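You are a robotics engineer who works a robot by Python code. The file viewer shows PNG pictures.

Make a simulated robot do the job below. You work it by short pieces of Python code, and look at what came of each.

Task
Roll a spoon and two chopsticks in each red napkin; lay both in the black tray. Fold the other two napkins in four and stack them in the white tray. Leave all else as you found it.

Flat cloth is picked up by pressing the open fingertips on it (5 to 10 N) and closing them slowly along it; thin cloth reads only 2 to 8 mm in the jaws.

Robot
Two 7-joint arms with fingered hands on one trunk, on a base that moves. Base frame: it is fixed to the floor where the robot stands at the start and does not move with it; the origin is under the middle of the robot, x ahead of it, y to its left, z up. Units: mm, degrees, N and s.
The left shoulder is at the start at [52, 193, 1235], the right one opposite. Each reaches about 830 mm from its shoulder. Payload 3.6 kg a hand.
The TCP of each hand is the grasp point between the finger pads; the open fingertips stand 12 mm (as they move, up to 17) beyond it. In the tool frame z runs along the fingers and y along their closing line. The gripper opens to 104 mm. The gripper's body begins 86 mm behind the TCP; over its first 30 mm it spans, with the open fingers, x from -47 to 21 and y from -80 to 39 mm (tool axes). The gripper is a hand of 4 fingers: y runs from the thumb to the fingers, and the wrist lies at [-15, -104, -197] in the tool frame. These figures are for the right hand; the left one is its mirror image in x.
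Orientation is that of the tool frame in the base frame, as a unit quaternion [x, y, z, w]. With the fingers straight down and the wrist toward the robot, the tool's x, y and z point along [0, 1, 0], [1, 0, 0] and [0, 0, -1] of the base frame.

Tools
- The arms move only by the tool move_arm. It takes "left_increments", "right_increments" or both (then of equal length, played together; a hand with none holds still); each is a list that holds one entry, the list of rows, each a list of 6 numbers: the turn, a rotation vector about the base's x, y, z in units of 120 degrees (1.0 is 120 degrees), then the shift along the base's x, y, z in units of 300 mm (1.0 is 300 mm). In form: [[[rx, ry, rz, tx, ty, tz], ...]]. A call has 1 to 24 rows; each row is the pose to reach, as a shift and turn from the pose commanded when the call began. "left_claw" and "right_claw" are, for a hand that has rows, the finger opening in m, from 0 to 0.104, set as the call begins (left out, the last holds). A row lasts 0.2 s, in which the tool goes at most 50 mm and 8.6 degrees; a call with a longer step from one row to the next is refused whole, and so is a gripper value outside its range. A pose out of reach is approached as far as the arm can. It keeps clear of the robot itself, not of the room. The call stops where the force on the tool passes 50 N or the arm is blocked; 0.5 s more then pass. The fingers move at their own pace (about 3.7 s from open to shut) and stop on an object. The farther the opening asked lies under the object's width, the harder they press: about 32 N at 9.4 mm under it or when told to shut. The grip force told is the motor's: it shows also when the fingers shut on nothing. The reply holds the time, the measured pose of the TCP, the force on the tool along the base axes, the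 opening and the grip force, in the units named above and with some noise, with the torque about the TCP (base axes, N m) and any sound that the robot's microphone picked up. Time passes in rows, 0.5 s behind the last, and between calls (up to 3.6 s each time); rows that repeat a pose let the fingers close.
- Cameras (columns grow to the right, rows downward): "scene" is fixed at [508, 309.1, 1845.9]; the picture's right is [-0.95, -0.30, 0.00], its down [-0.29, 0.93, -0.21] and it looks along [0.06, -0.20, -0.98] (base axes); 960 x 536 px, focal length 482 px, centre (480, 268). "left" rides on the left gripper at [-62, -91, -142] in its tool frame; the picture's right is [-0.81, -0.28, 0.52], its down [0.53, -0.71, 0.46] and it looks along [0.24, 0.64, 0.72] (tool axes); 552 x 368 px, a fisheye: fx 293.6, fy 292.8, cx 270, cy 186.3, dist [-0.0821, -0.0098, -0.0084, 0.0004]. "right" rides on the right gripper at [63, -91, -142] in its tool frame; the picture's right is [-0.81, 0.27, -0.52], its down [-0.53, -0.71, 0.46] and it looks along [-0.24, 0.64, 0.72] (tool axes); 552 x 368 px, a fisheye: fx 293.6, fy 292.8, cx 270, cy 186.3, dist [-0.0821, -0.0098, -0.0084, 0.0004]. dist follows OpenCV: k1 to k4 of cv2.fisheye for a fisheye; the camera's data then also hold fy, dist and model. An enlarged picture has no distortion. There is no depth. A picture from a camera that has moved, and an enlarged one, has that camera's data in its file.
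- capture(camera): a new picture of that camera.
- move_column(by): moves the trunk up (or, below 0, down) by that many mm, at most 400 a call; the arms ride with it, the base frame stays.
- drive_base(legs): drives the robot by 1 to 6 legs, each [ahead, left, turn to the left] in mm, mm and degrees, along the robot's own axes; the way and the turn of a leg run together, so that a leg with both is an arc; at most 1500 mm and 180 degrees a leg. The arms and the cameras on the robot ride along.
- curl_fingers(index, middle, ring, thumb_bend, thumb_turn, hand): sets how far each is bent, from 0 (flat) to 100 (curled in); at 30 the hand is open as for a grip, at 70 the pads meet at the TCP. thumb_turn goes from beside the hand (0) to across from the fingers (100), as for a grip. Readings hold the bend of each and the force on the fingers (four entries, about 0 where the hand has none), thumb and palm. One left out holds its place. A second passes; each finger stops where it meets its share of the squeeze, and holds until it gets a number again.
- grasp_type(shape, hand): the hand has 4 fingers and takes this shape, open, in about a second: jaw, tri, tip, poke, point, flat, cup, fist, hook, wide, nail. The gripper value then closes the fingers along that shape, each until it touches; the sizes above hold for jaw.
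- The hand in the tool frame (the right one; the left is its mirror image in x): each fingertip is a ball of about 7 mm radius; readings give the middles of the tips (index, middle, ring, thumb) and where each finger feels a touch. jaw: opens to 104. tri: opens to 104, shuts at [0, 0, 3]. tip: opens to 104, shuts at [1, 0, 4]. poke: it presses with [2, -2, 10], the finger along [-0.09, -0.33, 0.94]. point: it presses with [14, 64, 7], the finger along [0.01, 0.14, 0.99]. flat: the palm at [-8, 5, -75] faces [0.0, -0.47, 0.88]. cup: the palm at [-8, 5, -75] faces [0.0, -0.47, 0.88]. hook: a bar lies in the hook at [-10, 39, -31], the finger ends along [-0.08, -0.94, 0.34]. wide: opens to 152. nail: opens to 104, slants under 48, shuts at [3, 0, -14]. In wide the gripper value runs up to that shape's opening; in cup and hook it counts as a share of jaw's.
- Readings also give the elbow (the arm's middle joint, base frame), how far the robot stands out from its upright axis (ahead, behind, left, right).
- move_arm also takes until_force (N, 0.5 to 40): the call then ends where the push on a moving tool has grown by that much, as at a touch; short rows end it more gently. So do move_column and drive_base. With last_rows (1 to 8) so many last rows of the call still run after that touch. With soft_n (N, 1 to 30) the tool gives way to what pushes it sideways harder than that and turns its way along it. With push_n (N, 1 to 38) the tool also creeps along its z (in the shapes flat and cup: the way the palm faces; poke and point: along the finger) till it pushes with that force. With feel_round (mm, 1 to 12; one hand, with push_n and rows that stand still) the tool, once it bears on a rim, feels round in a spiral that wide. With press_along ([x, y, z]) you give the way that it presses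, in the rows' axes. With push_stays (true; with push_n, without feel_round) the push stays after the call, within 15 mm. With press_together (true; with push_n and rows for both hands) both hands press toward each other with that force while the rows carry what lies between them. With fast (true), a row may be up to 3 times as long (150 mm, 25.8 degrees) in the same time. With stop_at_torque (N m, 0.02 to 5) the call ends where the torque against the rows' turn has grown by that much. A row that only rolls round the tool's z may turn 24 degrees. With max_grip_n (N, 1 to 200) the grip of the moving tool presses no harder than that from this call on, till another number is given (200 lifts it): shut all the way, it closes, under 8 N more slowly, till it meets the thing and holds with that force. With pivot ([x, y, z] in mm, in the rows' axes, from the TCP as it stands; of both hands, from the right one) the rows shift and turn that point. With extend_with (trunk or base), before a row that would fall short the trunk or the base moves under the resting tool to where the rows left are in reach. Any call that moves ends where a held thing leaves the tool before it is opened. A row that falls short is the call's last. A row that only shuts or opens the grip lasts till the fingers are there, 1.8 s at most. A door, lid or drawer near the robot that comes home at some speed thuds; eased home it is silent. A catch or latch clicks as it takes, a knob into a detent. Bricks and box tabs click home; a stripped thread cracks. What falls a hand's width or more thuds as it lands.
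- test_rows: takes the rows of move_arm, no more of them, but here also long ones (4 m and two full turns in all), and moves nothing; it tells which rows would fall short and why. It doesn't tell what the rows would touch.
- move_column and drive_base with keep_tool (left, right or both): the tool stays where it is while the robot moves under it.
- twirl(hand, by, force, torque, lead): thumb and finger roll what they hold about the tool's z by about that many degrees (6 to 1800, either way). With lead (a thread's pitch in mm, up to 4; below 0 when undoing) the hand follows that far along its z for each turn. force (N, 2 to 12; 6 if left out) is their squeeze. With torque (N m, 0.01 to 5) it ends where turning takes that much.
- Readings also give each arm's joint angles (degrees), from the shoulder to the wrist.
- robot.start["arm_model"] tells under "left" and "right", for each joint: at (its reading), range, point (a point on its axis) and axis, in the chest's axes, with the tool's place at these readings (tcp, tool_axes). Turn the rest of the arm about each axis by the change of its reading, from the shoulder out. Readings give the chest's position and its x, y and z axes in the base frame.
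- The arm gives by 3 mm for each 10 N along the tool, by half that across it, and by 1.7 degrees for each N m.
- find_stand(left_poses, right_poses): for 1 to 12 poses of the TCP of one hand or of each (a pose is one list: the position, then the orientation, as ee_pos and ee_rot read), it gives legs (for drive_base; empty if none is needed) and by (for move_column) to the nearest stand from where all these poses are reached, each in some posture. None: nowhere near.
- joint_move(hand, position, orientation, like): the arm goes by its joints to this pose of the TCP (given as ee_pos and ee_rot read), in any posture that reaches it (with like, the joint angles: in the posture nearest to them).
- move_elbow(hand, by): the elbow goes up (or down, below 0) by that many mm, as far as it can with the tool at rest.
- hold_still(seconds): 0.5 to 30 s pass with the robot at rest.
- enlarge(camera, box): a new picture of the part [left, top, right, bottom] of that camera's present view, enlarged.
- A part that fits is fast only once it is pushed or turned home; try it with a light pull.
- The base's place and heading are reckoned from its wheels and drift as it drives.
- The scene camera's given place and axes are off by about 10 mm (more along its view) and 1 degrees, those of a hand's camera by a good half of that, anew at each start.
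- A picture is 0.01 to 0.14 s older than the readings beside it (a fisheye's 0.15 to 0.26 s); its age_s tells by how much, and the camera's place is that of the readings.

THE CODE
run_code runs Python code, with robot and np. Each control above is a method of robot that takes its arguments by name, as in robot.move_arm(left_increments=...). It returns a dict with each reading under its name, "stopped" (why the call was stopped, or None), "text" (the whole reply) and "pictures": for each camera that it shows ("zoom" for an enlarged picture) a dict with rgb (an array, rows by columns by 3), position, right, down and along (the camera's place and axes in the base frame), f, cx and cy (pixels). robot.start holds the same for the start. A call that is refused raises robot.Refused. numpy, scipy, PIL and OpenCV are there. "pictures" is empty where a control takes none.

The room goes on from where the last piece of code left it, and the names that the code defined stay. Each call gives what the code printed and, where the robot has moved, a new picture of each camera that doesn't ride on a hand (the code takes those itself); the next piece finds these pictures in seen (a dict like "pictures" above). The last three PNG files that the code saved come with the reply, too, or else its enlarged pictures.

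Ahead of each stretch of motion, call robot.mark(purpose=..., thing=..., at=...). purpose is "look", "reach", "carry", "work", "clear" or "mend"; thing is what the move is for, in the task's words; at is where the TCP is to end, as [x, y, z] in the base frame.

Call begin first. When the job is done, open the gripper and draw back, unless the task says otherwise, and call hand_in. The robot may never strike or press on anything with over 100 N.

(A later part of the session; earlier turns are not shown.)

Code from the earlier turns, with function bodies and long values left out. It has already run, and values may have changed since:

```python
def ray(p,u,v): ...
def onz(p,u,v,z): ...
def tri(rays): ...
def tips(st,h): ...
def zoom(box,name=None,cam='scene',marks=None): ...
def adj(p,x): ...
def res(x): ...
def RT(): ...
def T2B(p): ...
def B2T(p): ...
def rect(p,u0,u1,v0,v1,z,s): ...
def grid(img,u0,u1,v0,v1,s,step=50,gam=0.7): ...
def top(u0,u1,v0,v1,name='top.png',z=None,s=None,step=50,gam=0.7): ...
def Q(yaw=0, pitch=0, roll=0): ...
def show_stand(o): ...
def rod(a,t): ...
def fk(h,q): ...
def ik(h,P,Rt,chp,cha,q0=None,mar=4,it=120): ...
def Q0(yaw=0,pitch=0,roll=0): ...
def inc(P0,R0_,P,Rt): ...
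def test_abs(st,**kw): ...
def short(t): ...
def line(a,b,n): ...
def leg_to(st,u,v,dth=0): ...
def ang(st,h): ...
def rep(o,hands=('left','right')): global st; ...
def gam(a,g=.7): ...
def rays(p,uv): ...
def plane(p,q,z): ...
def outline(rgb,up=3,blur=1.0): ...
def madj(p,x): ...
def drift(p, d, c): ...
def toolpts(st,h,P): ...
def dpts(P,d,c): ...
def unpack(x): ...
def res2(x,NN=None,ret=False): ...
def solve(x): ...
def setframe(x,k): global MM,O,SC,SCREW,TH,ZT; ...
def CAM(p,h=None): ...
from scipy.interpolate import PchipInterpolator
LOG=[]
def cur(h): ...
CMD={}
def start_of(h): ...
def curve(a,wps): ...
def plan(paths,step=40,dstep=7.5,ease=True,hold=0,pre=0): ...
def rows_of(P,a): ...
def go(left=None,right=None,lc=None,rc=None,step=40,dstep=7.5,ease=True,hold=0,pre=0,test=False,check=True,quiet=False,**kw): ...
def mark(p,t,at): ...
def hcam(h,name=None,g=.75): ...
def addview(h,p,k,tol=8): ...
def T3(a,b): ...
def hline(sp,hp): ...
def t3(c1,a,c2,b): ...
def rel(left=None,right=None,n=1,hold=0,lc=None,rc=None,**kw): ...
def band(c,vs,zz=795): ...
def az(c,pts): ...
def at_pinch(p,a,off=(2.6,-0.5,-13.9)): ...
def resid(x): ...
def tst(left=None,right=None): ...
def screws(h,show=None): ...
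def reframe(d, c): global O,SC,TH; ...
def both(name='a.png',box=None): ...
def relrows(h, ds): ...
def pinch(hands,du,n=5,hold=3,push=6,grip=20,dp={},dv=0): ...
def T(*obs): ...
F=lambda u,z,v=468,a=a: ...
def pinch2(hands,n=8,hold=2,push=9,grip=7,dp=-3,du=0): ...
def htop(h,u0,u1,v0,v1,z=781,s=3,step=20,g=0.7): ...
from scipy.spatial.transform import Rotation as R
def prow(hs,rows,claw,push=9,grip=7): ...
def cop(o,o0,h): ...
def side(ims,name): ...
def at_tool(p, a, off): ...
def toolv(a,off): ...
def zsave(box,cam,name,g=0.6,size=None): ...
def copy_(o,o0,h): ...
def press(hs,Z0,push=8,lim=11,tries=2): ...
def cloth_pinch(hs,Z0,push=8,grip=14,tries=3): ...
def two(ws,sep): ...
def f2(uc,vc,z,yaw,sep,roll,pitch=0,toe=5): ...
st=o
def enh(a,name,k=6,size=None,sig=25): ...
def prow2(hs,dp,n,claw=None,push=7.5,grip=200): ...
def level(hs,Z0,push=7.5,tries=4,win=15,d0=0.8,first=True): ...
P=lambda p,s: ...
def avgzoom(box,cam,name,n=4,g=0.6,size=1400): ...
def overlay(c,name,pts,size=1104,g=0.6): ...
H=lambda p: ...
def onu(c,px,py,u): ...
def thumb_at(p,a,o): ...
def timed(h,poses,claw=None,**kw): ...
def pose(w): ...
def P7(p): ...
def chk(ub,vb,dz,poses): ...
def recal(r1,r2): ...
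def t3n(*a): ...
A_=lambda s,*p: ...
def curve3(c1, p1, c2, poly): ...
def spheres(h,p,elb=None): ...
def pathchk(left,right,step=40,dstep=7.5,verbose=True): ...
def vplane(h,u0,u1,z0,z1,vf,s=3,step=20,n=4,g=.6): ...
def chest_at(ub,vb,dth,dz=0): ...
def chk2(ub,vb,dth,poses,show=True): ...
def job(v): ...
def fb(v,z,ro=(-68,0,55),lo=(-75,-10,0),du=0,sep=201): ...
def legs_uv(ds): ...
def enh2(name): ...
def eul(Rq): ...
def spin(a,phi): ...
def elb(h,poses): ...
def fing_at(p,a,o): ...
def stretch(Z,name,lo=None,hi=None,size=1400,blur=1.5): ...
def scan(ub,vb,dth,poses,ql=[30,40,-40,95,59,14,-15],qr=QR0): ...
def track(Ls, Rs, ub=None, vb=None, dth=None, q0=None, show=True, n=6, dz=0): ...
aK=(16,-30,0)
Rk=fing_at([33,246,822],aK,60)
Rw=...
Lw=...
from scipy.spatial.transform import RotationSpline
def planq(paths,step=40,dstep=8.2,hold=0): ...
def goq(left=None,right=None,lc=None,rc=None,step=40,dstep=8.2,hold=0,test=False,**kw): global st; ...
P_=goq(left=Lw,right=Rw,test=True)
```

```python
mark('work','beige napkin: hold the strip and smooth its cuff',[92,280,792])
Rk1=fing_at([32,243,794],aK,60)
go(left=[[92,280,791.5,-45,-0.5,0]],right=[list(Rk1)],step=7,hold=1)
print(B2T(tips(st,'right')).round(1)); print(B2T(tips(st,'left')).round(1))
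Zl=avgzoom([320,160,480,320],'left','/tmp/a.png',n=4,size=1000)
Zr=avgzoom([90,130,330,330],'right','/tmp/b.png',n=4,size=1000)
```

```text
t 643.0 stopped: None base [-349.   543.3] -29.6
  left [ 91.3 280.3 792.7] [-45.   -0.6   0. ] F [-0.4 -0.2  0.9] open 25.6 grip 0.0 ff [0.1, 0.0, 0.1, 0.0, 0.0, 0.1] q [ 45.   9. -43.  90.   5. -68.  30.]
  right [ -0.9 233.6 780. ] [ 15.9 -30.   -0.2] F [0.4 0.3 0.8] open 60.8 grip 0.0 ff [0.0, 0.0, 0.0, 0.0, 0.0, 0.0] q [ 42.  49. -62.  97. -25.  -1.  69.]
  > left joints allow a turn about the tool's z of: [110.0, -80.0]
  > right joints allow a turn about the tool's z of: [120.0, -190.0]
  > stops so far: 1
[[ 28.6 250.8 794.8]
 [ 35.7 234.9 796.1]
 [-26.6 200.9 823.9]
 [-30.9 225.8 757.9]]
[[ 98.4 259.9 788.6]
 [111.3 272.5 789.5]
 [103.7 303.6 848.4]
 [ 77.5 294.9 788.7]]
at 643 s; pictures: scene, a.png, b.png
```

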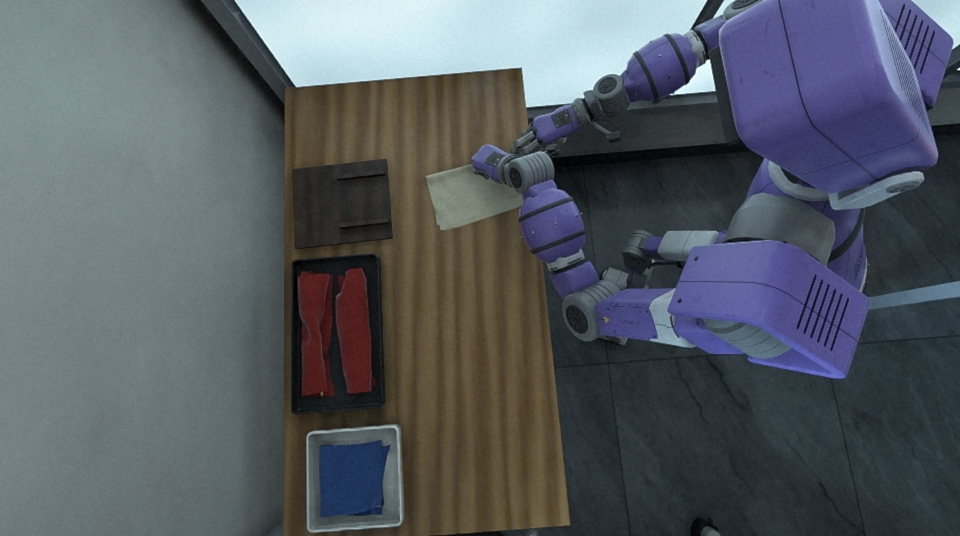

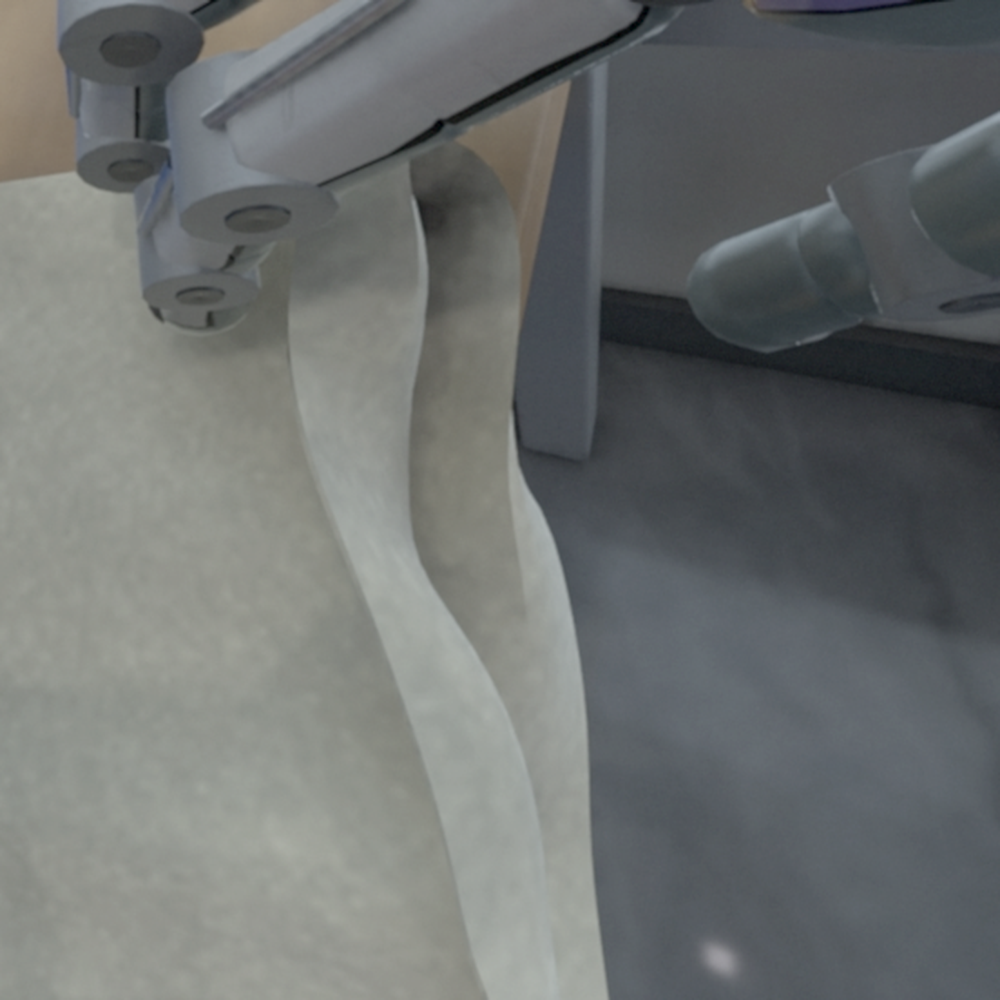

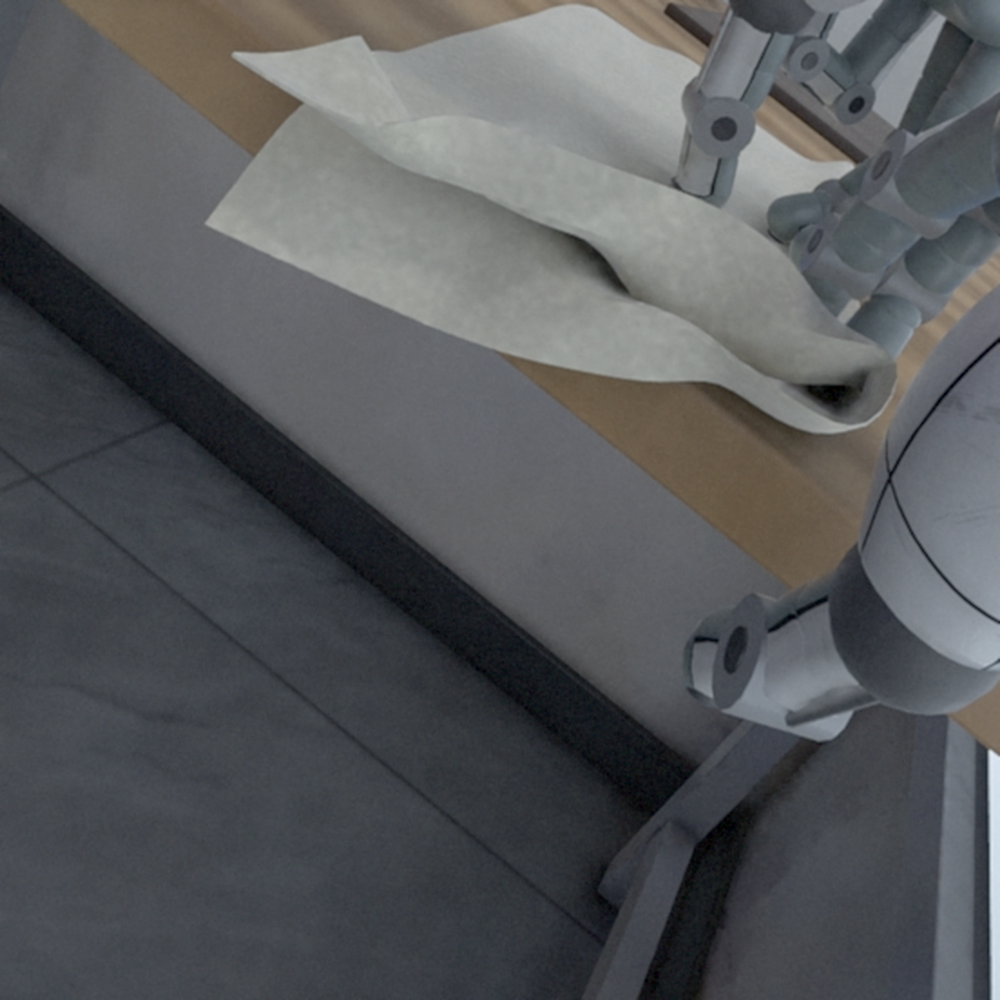

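```python
ks=[(32,243,793),(28,242.5,792),(22,242,791.5),(15,241,791.5),(8,240,791),(1,239.5,790.5),(-6,239,789),(-13,238.5,787),(-20,238,784),(-25,238,782),(-25,238,782)]
Pr=np.array([fing_at(list(p),aK,60) for p in ks]);Pl=np.array([[92,280,790,-45,-0.5,0]]*len(ks),float)
o=robot.move_arm(left_increments=rows_of(Pl,start_of('left')),right_increments=rows_of(Pr,start_of('right')));LOG.append(o);CMD['left']=Pl[-1].copy();CMD['right']=Pr[-1].copy();rep(o,['left','right'])
print(B2T(tips(st,'right')).round(1))
Zl=avgzoom([320,160,500,340],'left','/tmp/a.png',n=4,size=1000)
Zr=avgzoom([90,100,330,300],'right','/tmp/b.png',n=4,size=1000)
```

```text
t 645.6 stopped: None base [-349.   543.3] -29.6
  left [ 90.9 279.9 792.5] [-45.   -0.8  -0.1] F [-0.7  0.1  3.4] open 25.6 grip 0.1 ff [0.1, 0.0, 0.1, 0.1, 0.0, 0.0] q [ 45.   9. -42.  90.   5. -68.  30.]
  right [-58.1 229.  767.6] [ 16.1 -29.9  -0.3] F [-0.4  0.  -0.5] open 61.2 grip 0.0 ff [0.1, 0.0, 0.0, 0.0, 0.1, 0.0] q [ 26.  52. -49. 101. -27.   4.  64.]
  > left joints allow a turn about the tool's z of: [110.0, -80.0]
  > right joints allow a turn about the tool's z of: [110.0, -250.0]
  > stops so far: 1
[[-26.9 247.2 783.2]
 [-23.2 229.5 784. ]
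 [-83.7 196.3 811.6]
 [-88.2 221.  745.6]]
at 646 s; pictures: scene, a.png, b.png
```

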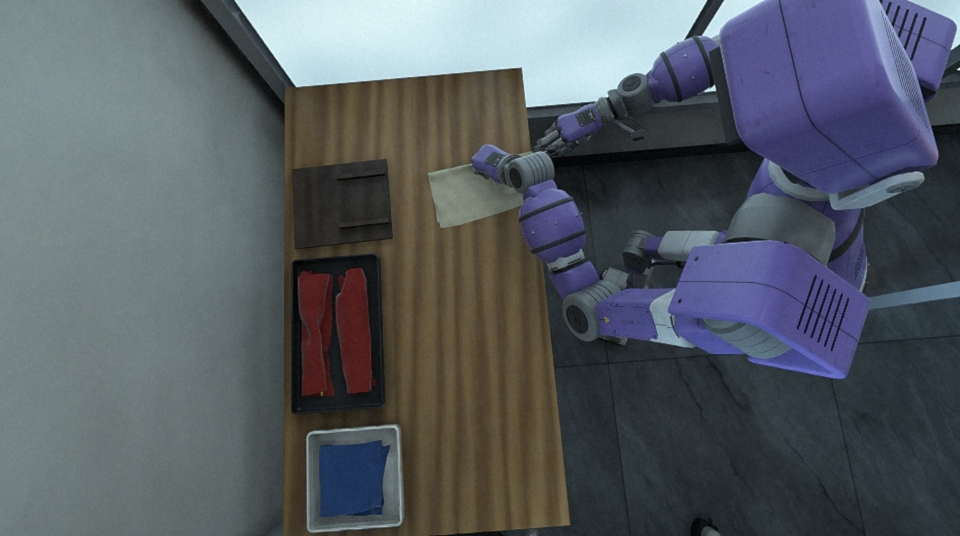

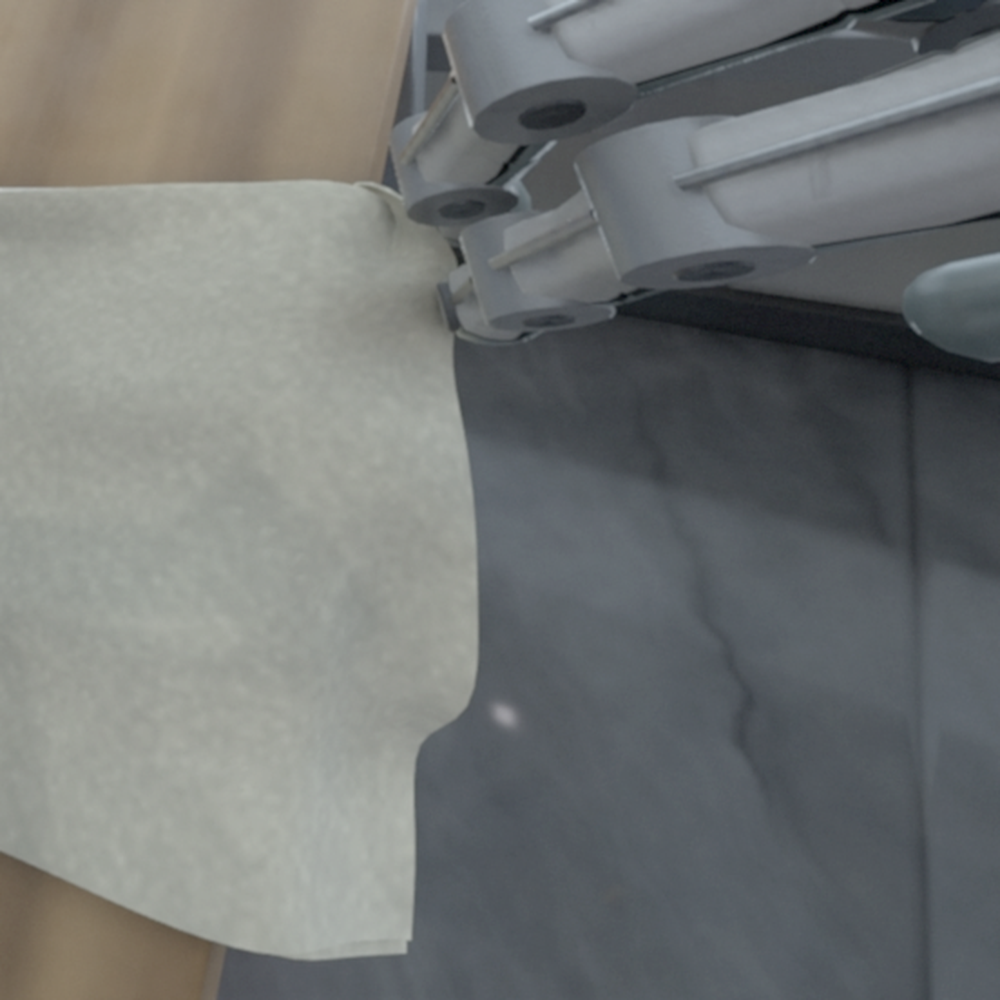

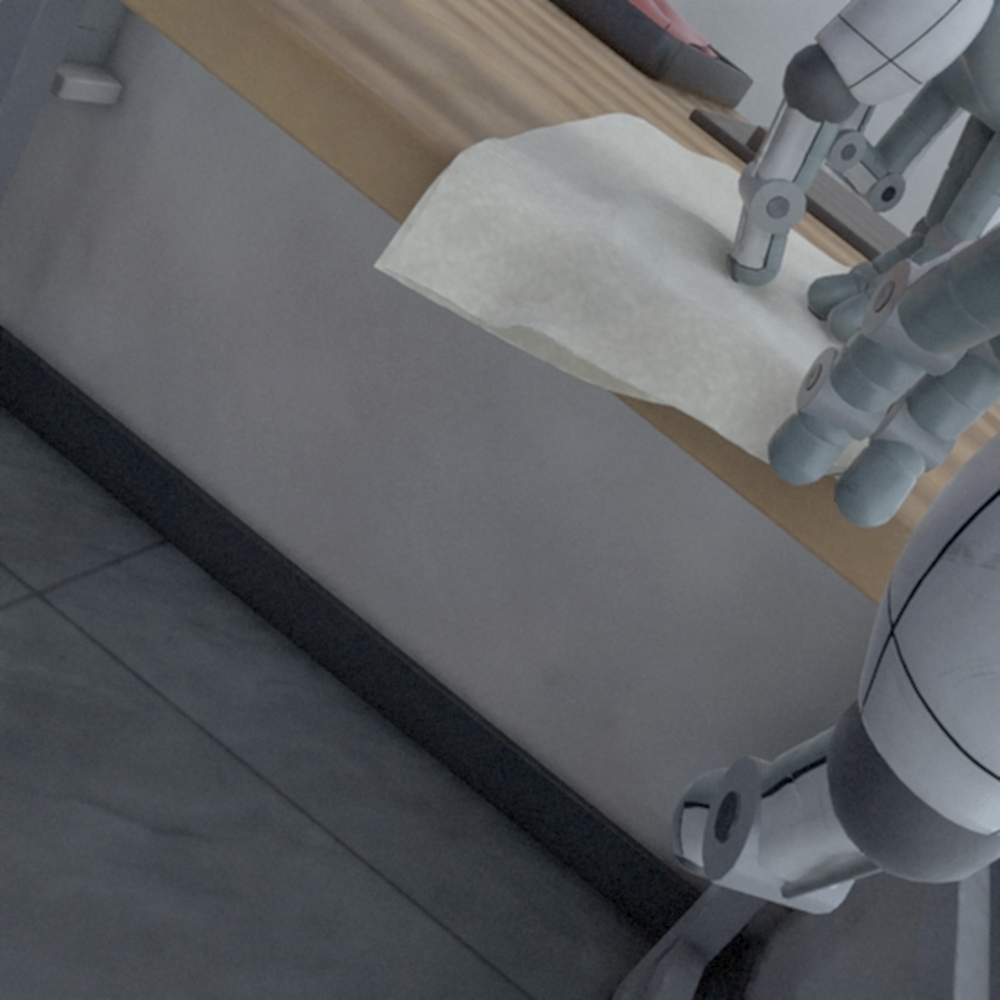

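```python
aR=(18,-50,0)
p1=fing_at([-24,239,800],(17,-37,0),57);p2=thumb_at([-34,234,756],aR,54)
mark('reach','beige napkin: fold corner at the table edge',list(p2[:3]))
go(right=[list(p1),list(p2)],rc=54,step=12,hold=1)
print(B2T(tips(st,'right')).round(1))
Zl=avgzoom([330,150,510,330],'left','/tmp/a.png',n=4,size=1000)
Zr=avgzoom([90,130,310,320],'right','/tmp/b.png',n=4,size=1200)
top(-80,300,160,440,'/tmp/c.png',step=20)
```

```text
t 647.4 stopped: None base [-349.   543.3] -29.6
  right [-14.7 241.1 785.7] [ 18.1 -50.   -0.1] F [-0.1  0.  -0.3] open 54.0 grip 0.0 ff [0.0, 0.0, 0.1, 0.0, 0.0, 0.0] q [ 18.  34. -29.  86. -25.  31.  49.]
  > right joints allow a turn about the tool's z of: [80.0, -220.0]
  > stops so far: 1
[[  6.  257.3 809.2]
 [ 12.  240.8 809.4]
 [-52.5 202.9 816.4]
 [-33.1 234.7 756.7]]
at 647 s; pictures: scene, a.png, b.png, c.png
```

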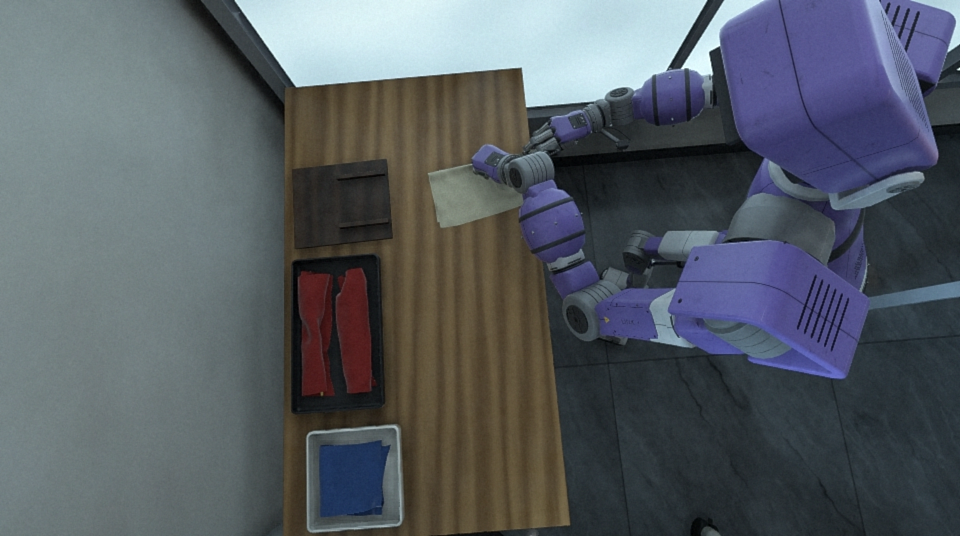

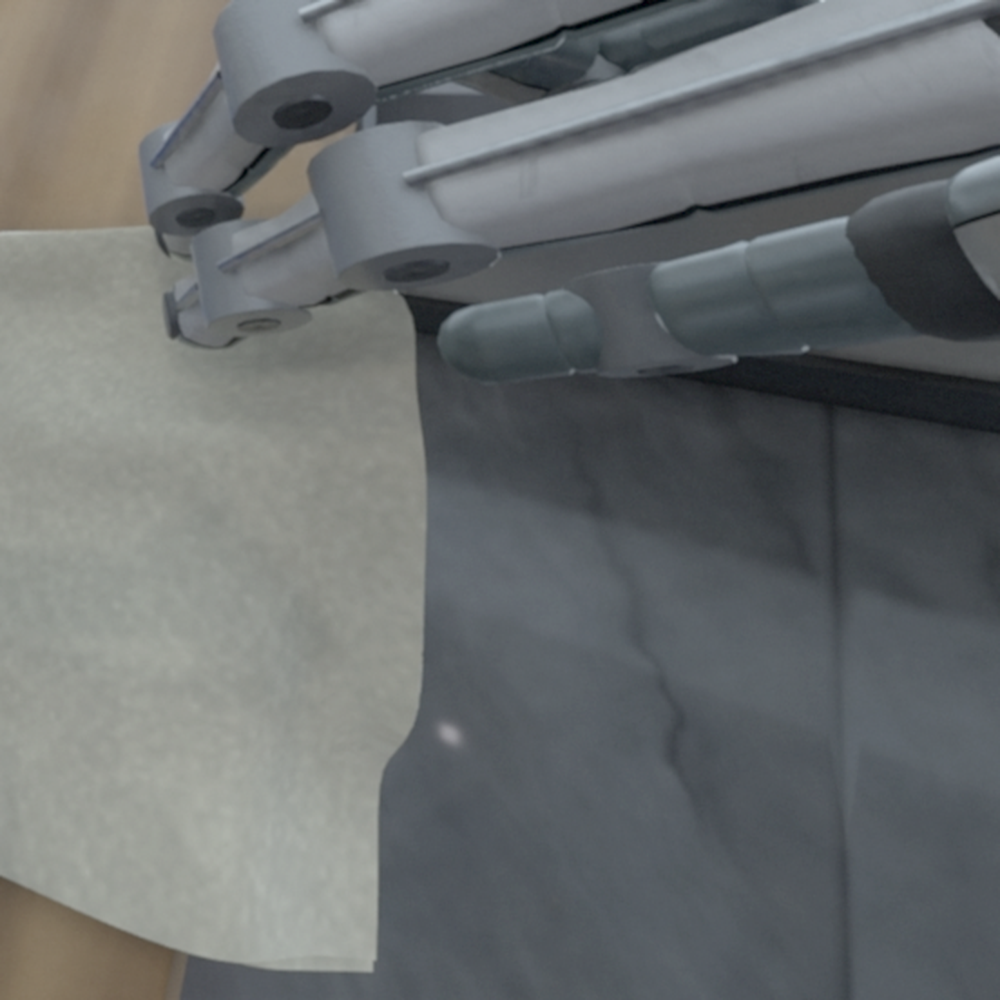

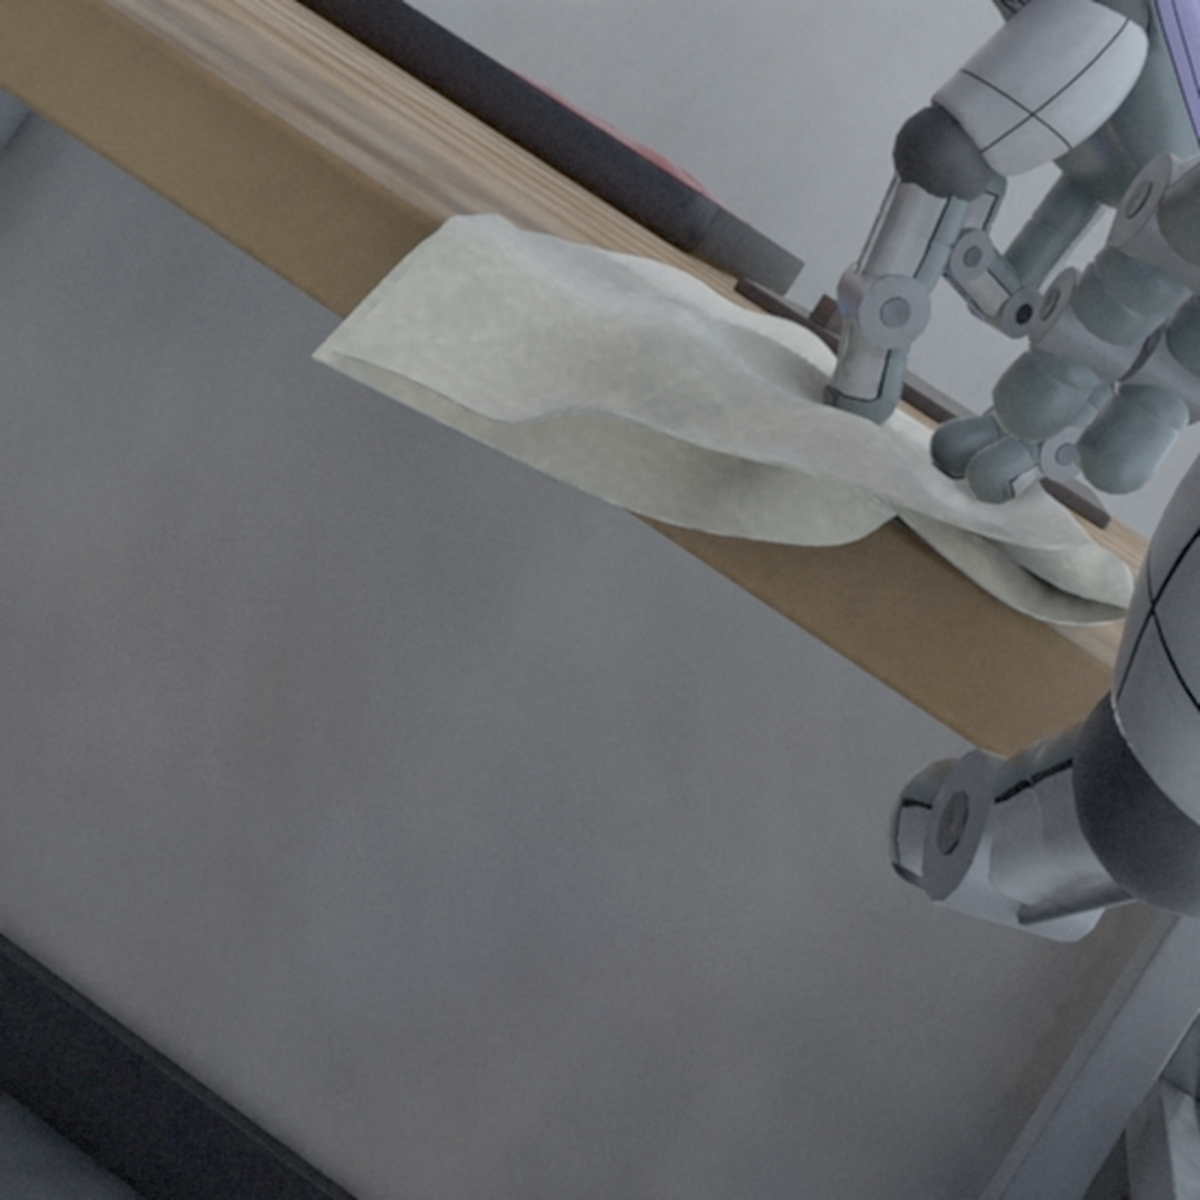

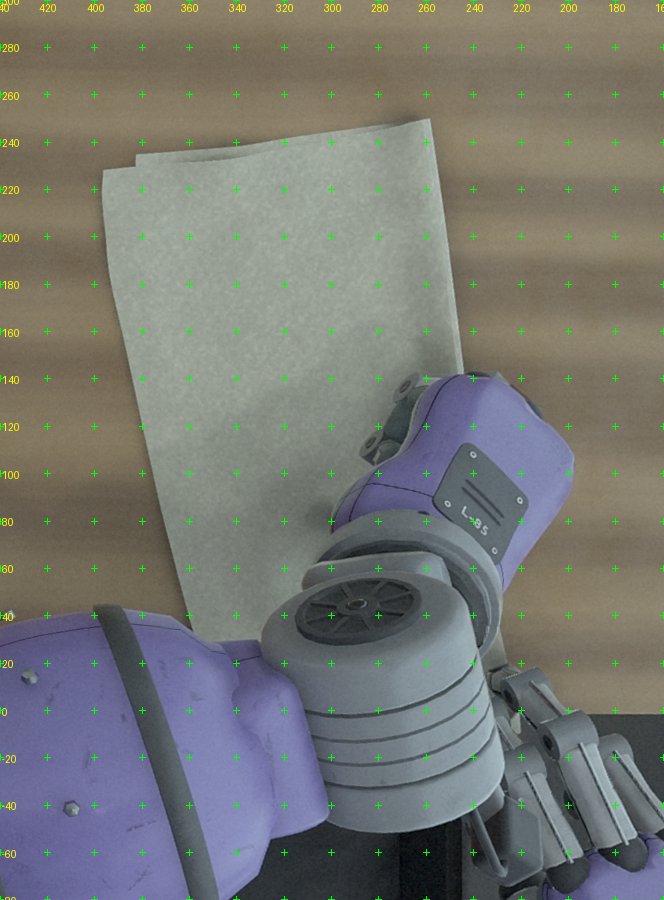

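```python
cl=CAM(Zl,'left');cr=CAM(Zr,'right');fl=.552;fr=552/1200
print('lower corner',t3(cl,A_(fl,374,972),cr,A_(fr,312,356)))
print('top corner',t3(cl,A_(fl,377,962),cr,A_(fr,335,350)))
toph=[(335,350),(430,380),(490,418),(530,420),(570,407),(640,420),(780,465),(860,485),(950,522),(1040,548),(1090,545)]
for a in [(378,850),(385,770),(415,725),(424,620),(427,500),(418,390),(413,310)]:
    X,e=curve3(cl,A_(fl,*a),cr,np.array(toph)*fr);print('top hem',X.round(1),np.round(e,1))
for n_,p in [('apex',(1132,590)),('crease low',(1070,622)),('crease',(980,585)),('cross',(897,517)),('lowhem',(830,545)),('lowhem',(700,530)),('top',(1090,545))]:
    o_,d_=ray(cr,*A_(fr,*p));a=B2T(o_);b=B2T(o_+d_*100)-a
    print(n_,[ (a+b*(u-a[0])/b[0]).round().tolist() for u in(-20,-10,0)])
for p in [(0,230),(150,226),(300,222)]: print('fold',B2T(onz(cl,*A_(fl,*p),785)).round(1))
for p in [(0,878),(180,950)]: print('side',B2T(onz(cl,*A_(fl,*p),782)).round(1))
print('edge',B2T(onz(cl,*A_(fl,178,985),779.4)).round(1))
Zz=avgzoom([255,190,315,250],'right','/tmp/b.png',n=10,size=1000,g=.8)
```

```text
lower corner (array([-27.2, 345.1, 757.4]), [0.8, 0.8])
top corner (array([-27.2, 342.9, 759.9]), [1.0, 1.0])
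top hem [-25.9 328.9 763.3] [0.1 0.1]
top hem [-25.3 317.3 764.2] [0. 0.]
top hem [-28.  308.7 771.4] [0.1 0.1]
top hem [-27.2 293.3 777. ] [0.2 0.2]
top hem [-25.3 275.2 782.2] [0. 0.]
top hem [-22.1 258.2 786.1] [0.1 0.1]
top hem [-19.8 245.1 789.7] [0.1 0.1]
apex [[-20.0, 229.0, 792.0], [-10.0, 228.0, 792.0], [0.0, 227.0, 791.0]]
crease low [[-20.0, 234.0, 784.0], [-10.0, 233.0, 783.0], [0.0, 233.0, 781.0]]
crease [[-20.0, 248.0, 781.0], [-10.0, 248.0, 780.0], [0.0, 248.0, 778.0]]
cross [[-20.0, 263.0, 783.0], [-10.0, 264.0, 781.0], [0.0, 265.0, 780.0]]
lowhem [[-20.0, 269.0, 774.0], [-10.0, 270.0, 772.0], [-0.0, 271.0, 771.0]]
lowhem [[-20.0, 286.0, 766.0], [-10.0, 288.0, 763.0], [0.0, 290.0, 761.0]]
top [[-20.0, 238.0, 794.0], [-10.0, 237.0, 794.0], [0.0, 236.0, 793.0]]
fold [ 64.7 238.9 785. ]
fold [ 28.7 232.7 785. ]
fold [  0.2 227.7 785. ]
side [ 24.  359.8 782. ]
side [ -3.9 352.2 782. ]
edge [ -4.3 357.1 779.4]
at 647 s; pictures: b.png
```

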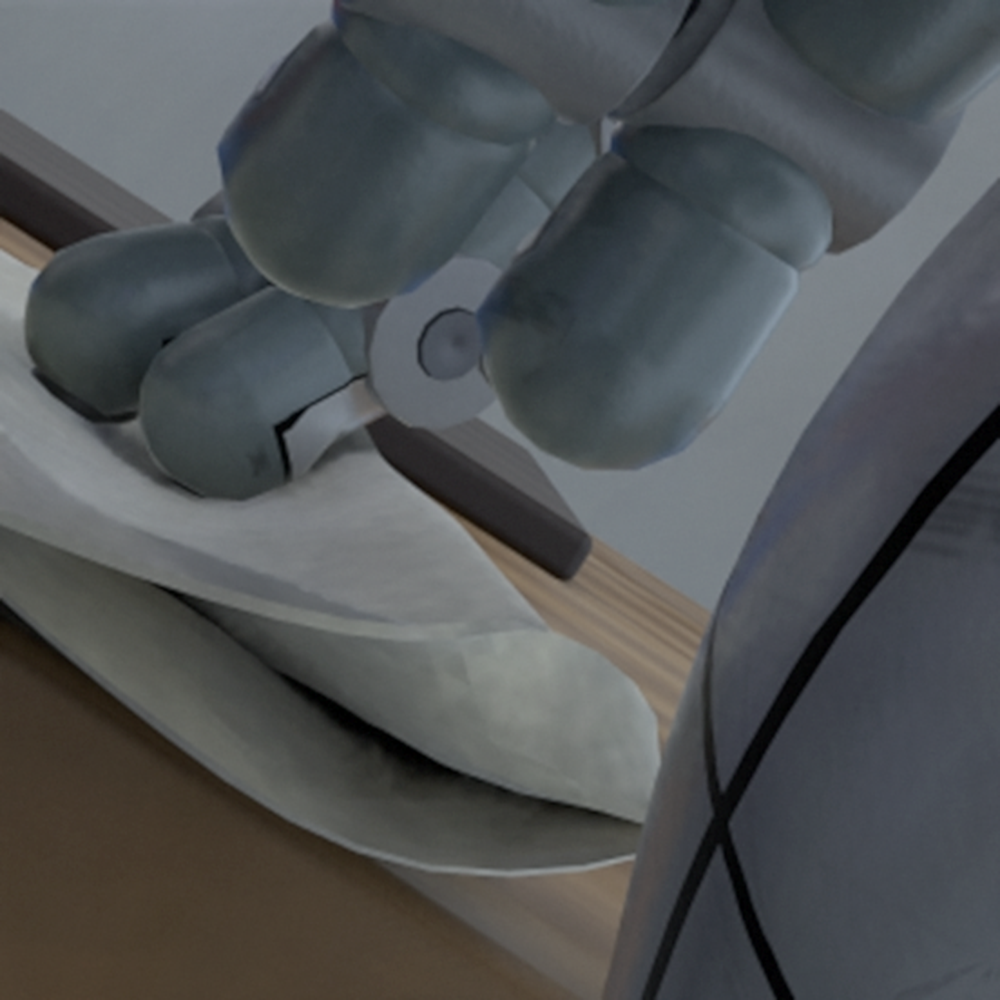

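```python
def rotp(p,th,c=(0,345)):
    t=np.radians(th);d=np.array(p[:2],float)-c;q=list(map(float,p));q[0]=c[0]+d[0]*np.cos(t)-d[1]*np.sin(t);q[1]=c[1]+d[0]*np.sin(t)+d[1]*np.cos(t);return q
ks=[((13,251,805),0),((19,251,797),0),((21,251,790),0),((21,251,787),0),((21,251,786.5),0)]+[((21,251,786.5),t) for t in(-1,-2.5,-4,-5.3,-6,-6)]
Pr=np.array([fing_at(rotp(p,t),(18+t*.5,-50,0),54) for p,t in ks]);Pl=np.array([[*rotp([92,280,790],t),-45+t,-.5,0] for p,t in ks])
print(np.round(Pr[[0,4,-1]],1),np.round(Pl[-1],1))
mark('work','beige napkin: draw its end square over the table edge',list(Pr[-1,:3]))
o=robot.move_arm(left_increments=rows_of(Pl,start_of('left')),right_increments=rows_of(Pr,start_of('right')));LOG.append(o);CMD['left']=Pl[-1].copy();CMD['right']=Pr[-1].copy();rep(o,['left','right'])
print(B2T(tips(st,'right')).round(1))
Zl=avgzoom([330,150,510,330],'left','/tmp/a.png',n=4,size=1000)
Zr=avgzoom([90,110,320,300],'right','/tmp/b.png',n=4,size=1200)
top(-80,300,160,440,'/tmp/c.png',step=20)
```

```text
[[-10.7 243.3 781.5  18.  -50.    0. ]
 [ -2.7 243.3 763.   18.  -50.    0. ]
 [-13.  242.9 763.   15.  -50.    0. ]] [ 84.7 270.7 790.  -51.   -0.5   0. ]
t 649.7 stopped: None base [-349.   543.3] -29.6
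  left [ 86.4 270.8 792. ] [-50.9  -0.9   0. ] F [1.1 1.6 7.8] open 19.8 grip 1.0 ff [0.0, 0.0, 0.1, 0.0, 0.2, 0.0] q [ 46.  10. -44.  89.   9. -66.  24.]
  right [-13.9 243.6 764. ] [ 15.3 -50.   -0.3] F [ 0.3  0.2 -0.3] open 54.7 grip 0.1 ff [0.1, 0.0, 0.0, 0.0, 0.1, 0.1] q [ 17.  29. -27.  82. -25.  32.  45.]
  > left joints allow a turn about the tool's z of: [100.0, -80.0]
  > right joints allow a turn about the tool's z of: [70.0, -220.0]
  > stops so far: 1
[[  8.1 258.8 788.9]
 [ 13.2 242.2 787.6]
 [-53.6 207.4 794.8]
 [-32.6 238.  735. ]]
at 650 s; pictures: scene, a.png, b.png, c.png
```

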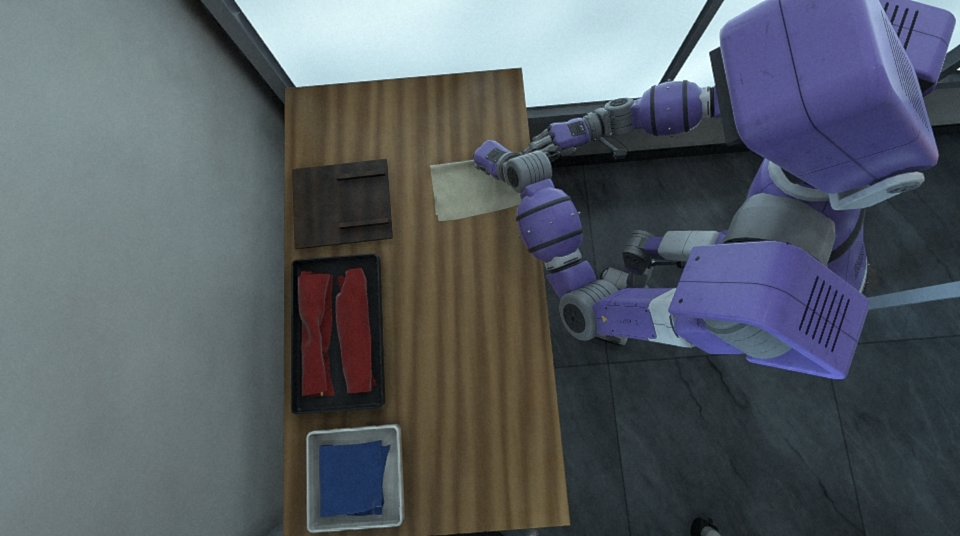

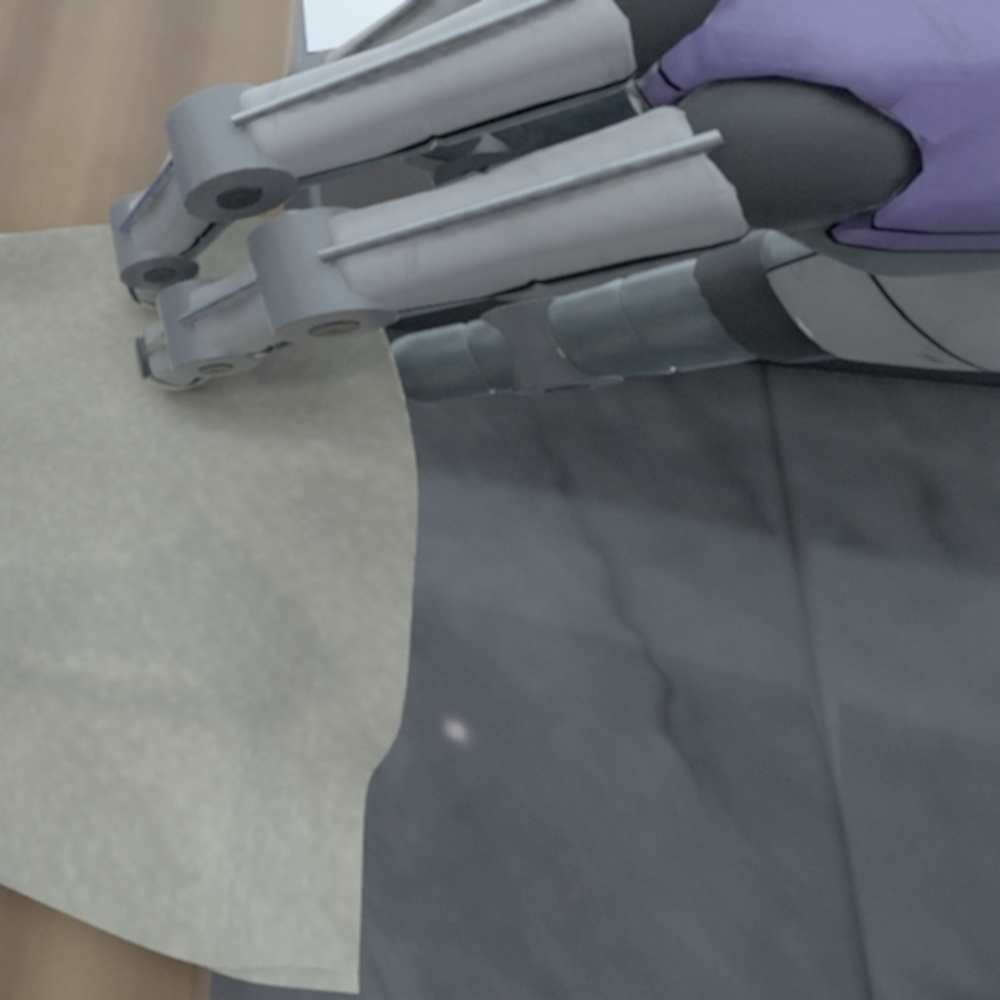

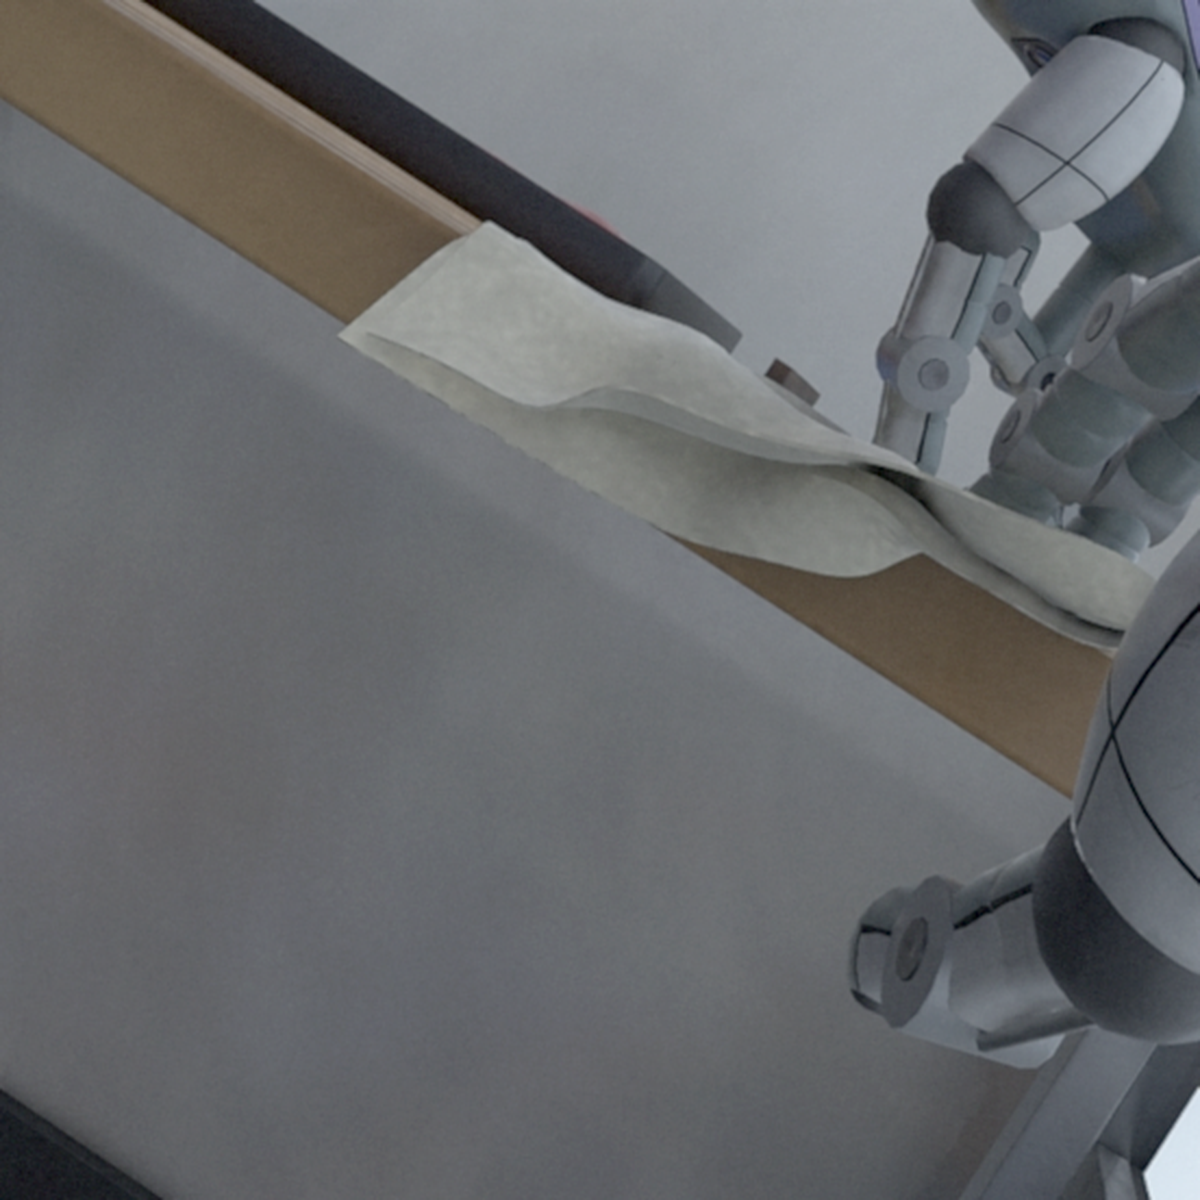

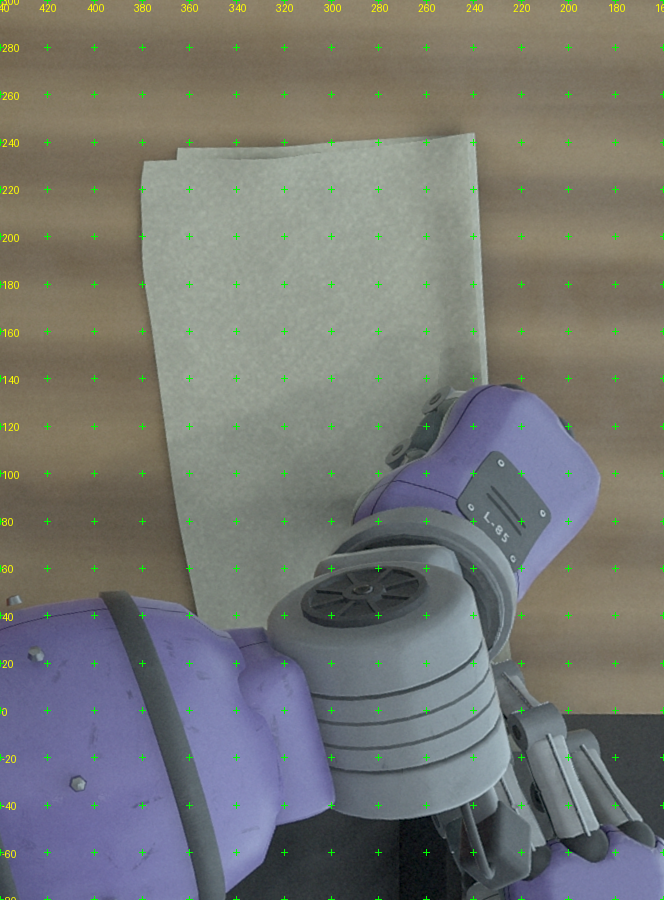

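```python
aR=(14,-50,0)
mark('reach','beige napkin: fold corner at the table edge',[-4,242,787])
ths=[((-30,238,741),52),((-24,239,747),47),((-17,239.5,753),42),((-13,240,759),37),((-12,240,763),33),((-12,240,764),32),((-12,240,764),32)]
Pr=np.array([thumb_at(list(p),aR,o_) for p,o_ in ths]);Pl=np.array([[85.5,270.7,792,-51,-.5,0]]*len(ths))
o=robot.move_arm(left_increments=rows_of(Pl,start_of('left')),right_increments=rows_of(Pr,start_of('right')),right_claw=.032);LOG.append(o);CMD['left']=Pl[-1].copy();CMD['right']=Pr[-1].copy();rep(o,['left','right'])
print(B2T(tips(st,'right')).round(1))
Zl=avgzoom([330,150,510,330],'left','/tmp/a.png',n=4,size=1000)
Zr=avgzoom([170,160,320,290],'right','/tmp/b.png',n=6,size=1200)
```

```text
t 651.6 stopped: None base [-349.   543.3] -29.6
  left [ 86.7 270.6 792.2] [-50.9  -0.9  -0.1] F [0.3 0.6 3.8] open 19.4 grip 0.7 ff [0.0, 0.0, 0.0, 0.1, 0.1, 0.0] q [ 47.  10. -44.  89.   9. -66.  24.]
  right [  0.9 243.2 785.5] [ 14.3 -50.   -0.2] F [-0.6  0.  -0.4] open 33.1 grip 0.1 ff [0.1, 0.0, 0.0, 0.0, 0.5, 0.1] q [ 18.  30. -28.  86. -25.  26.  47.]
  > left joints allow a turn about the tool's z of: [100.0, -80.0]
  > right joints allow a turn about the tool's z of: [70.0, -220.0]
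  > stops so far: 1
[[ 15.8 256.3 800.7]
 [ 20.3 239.1 800.2]
 [-38.4 207.6 815.2]
 [-11.9 239.1 763.9]]
at 652 s; pictures: scene, a.png, b.png
```

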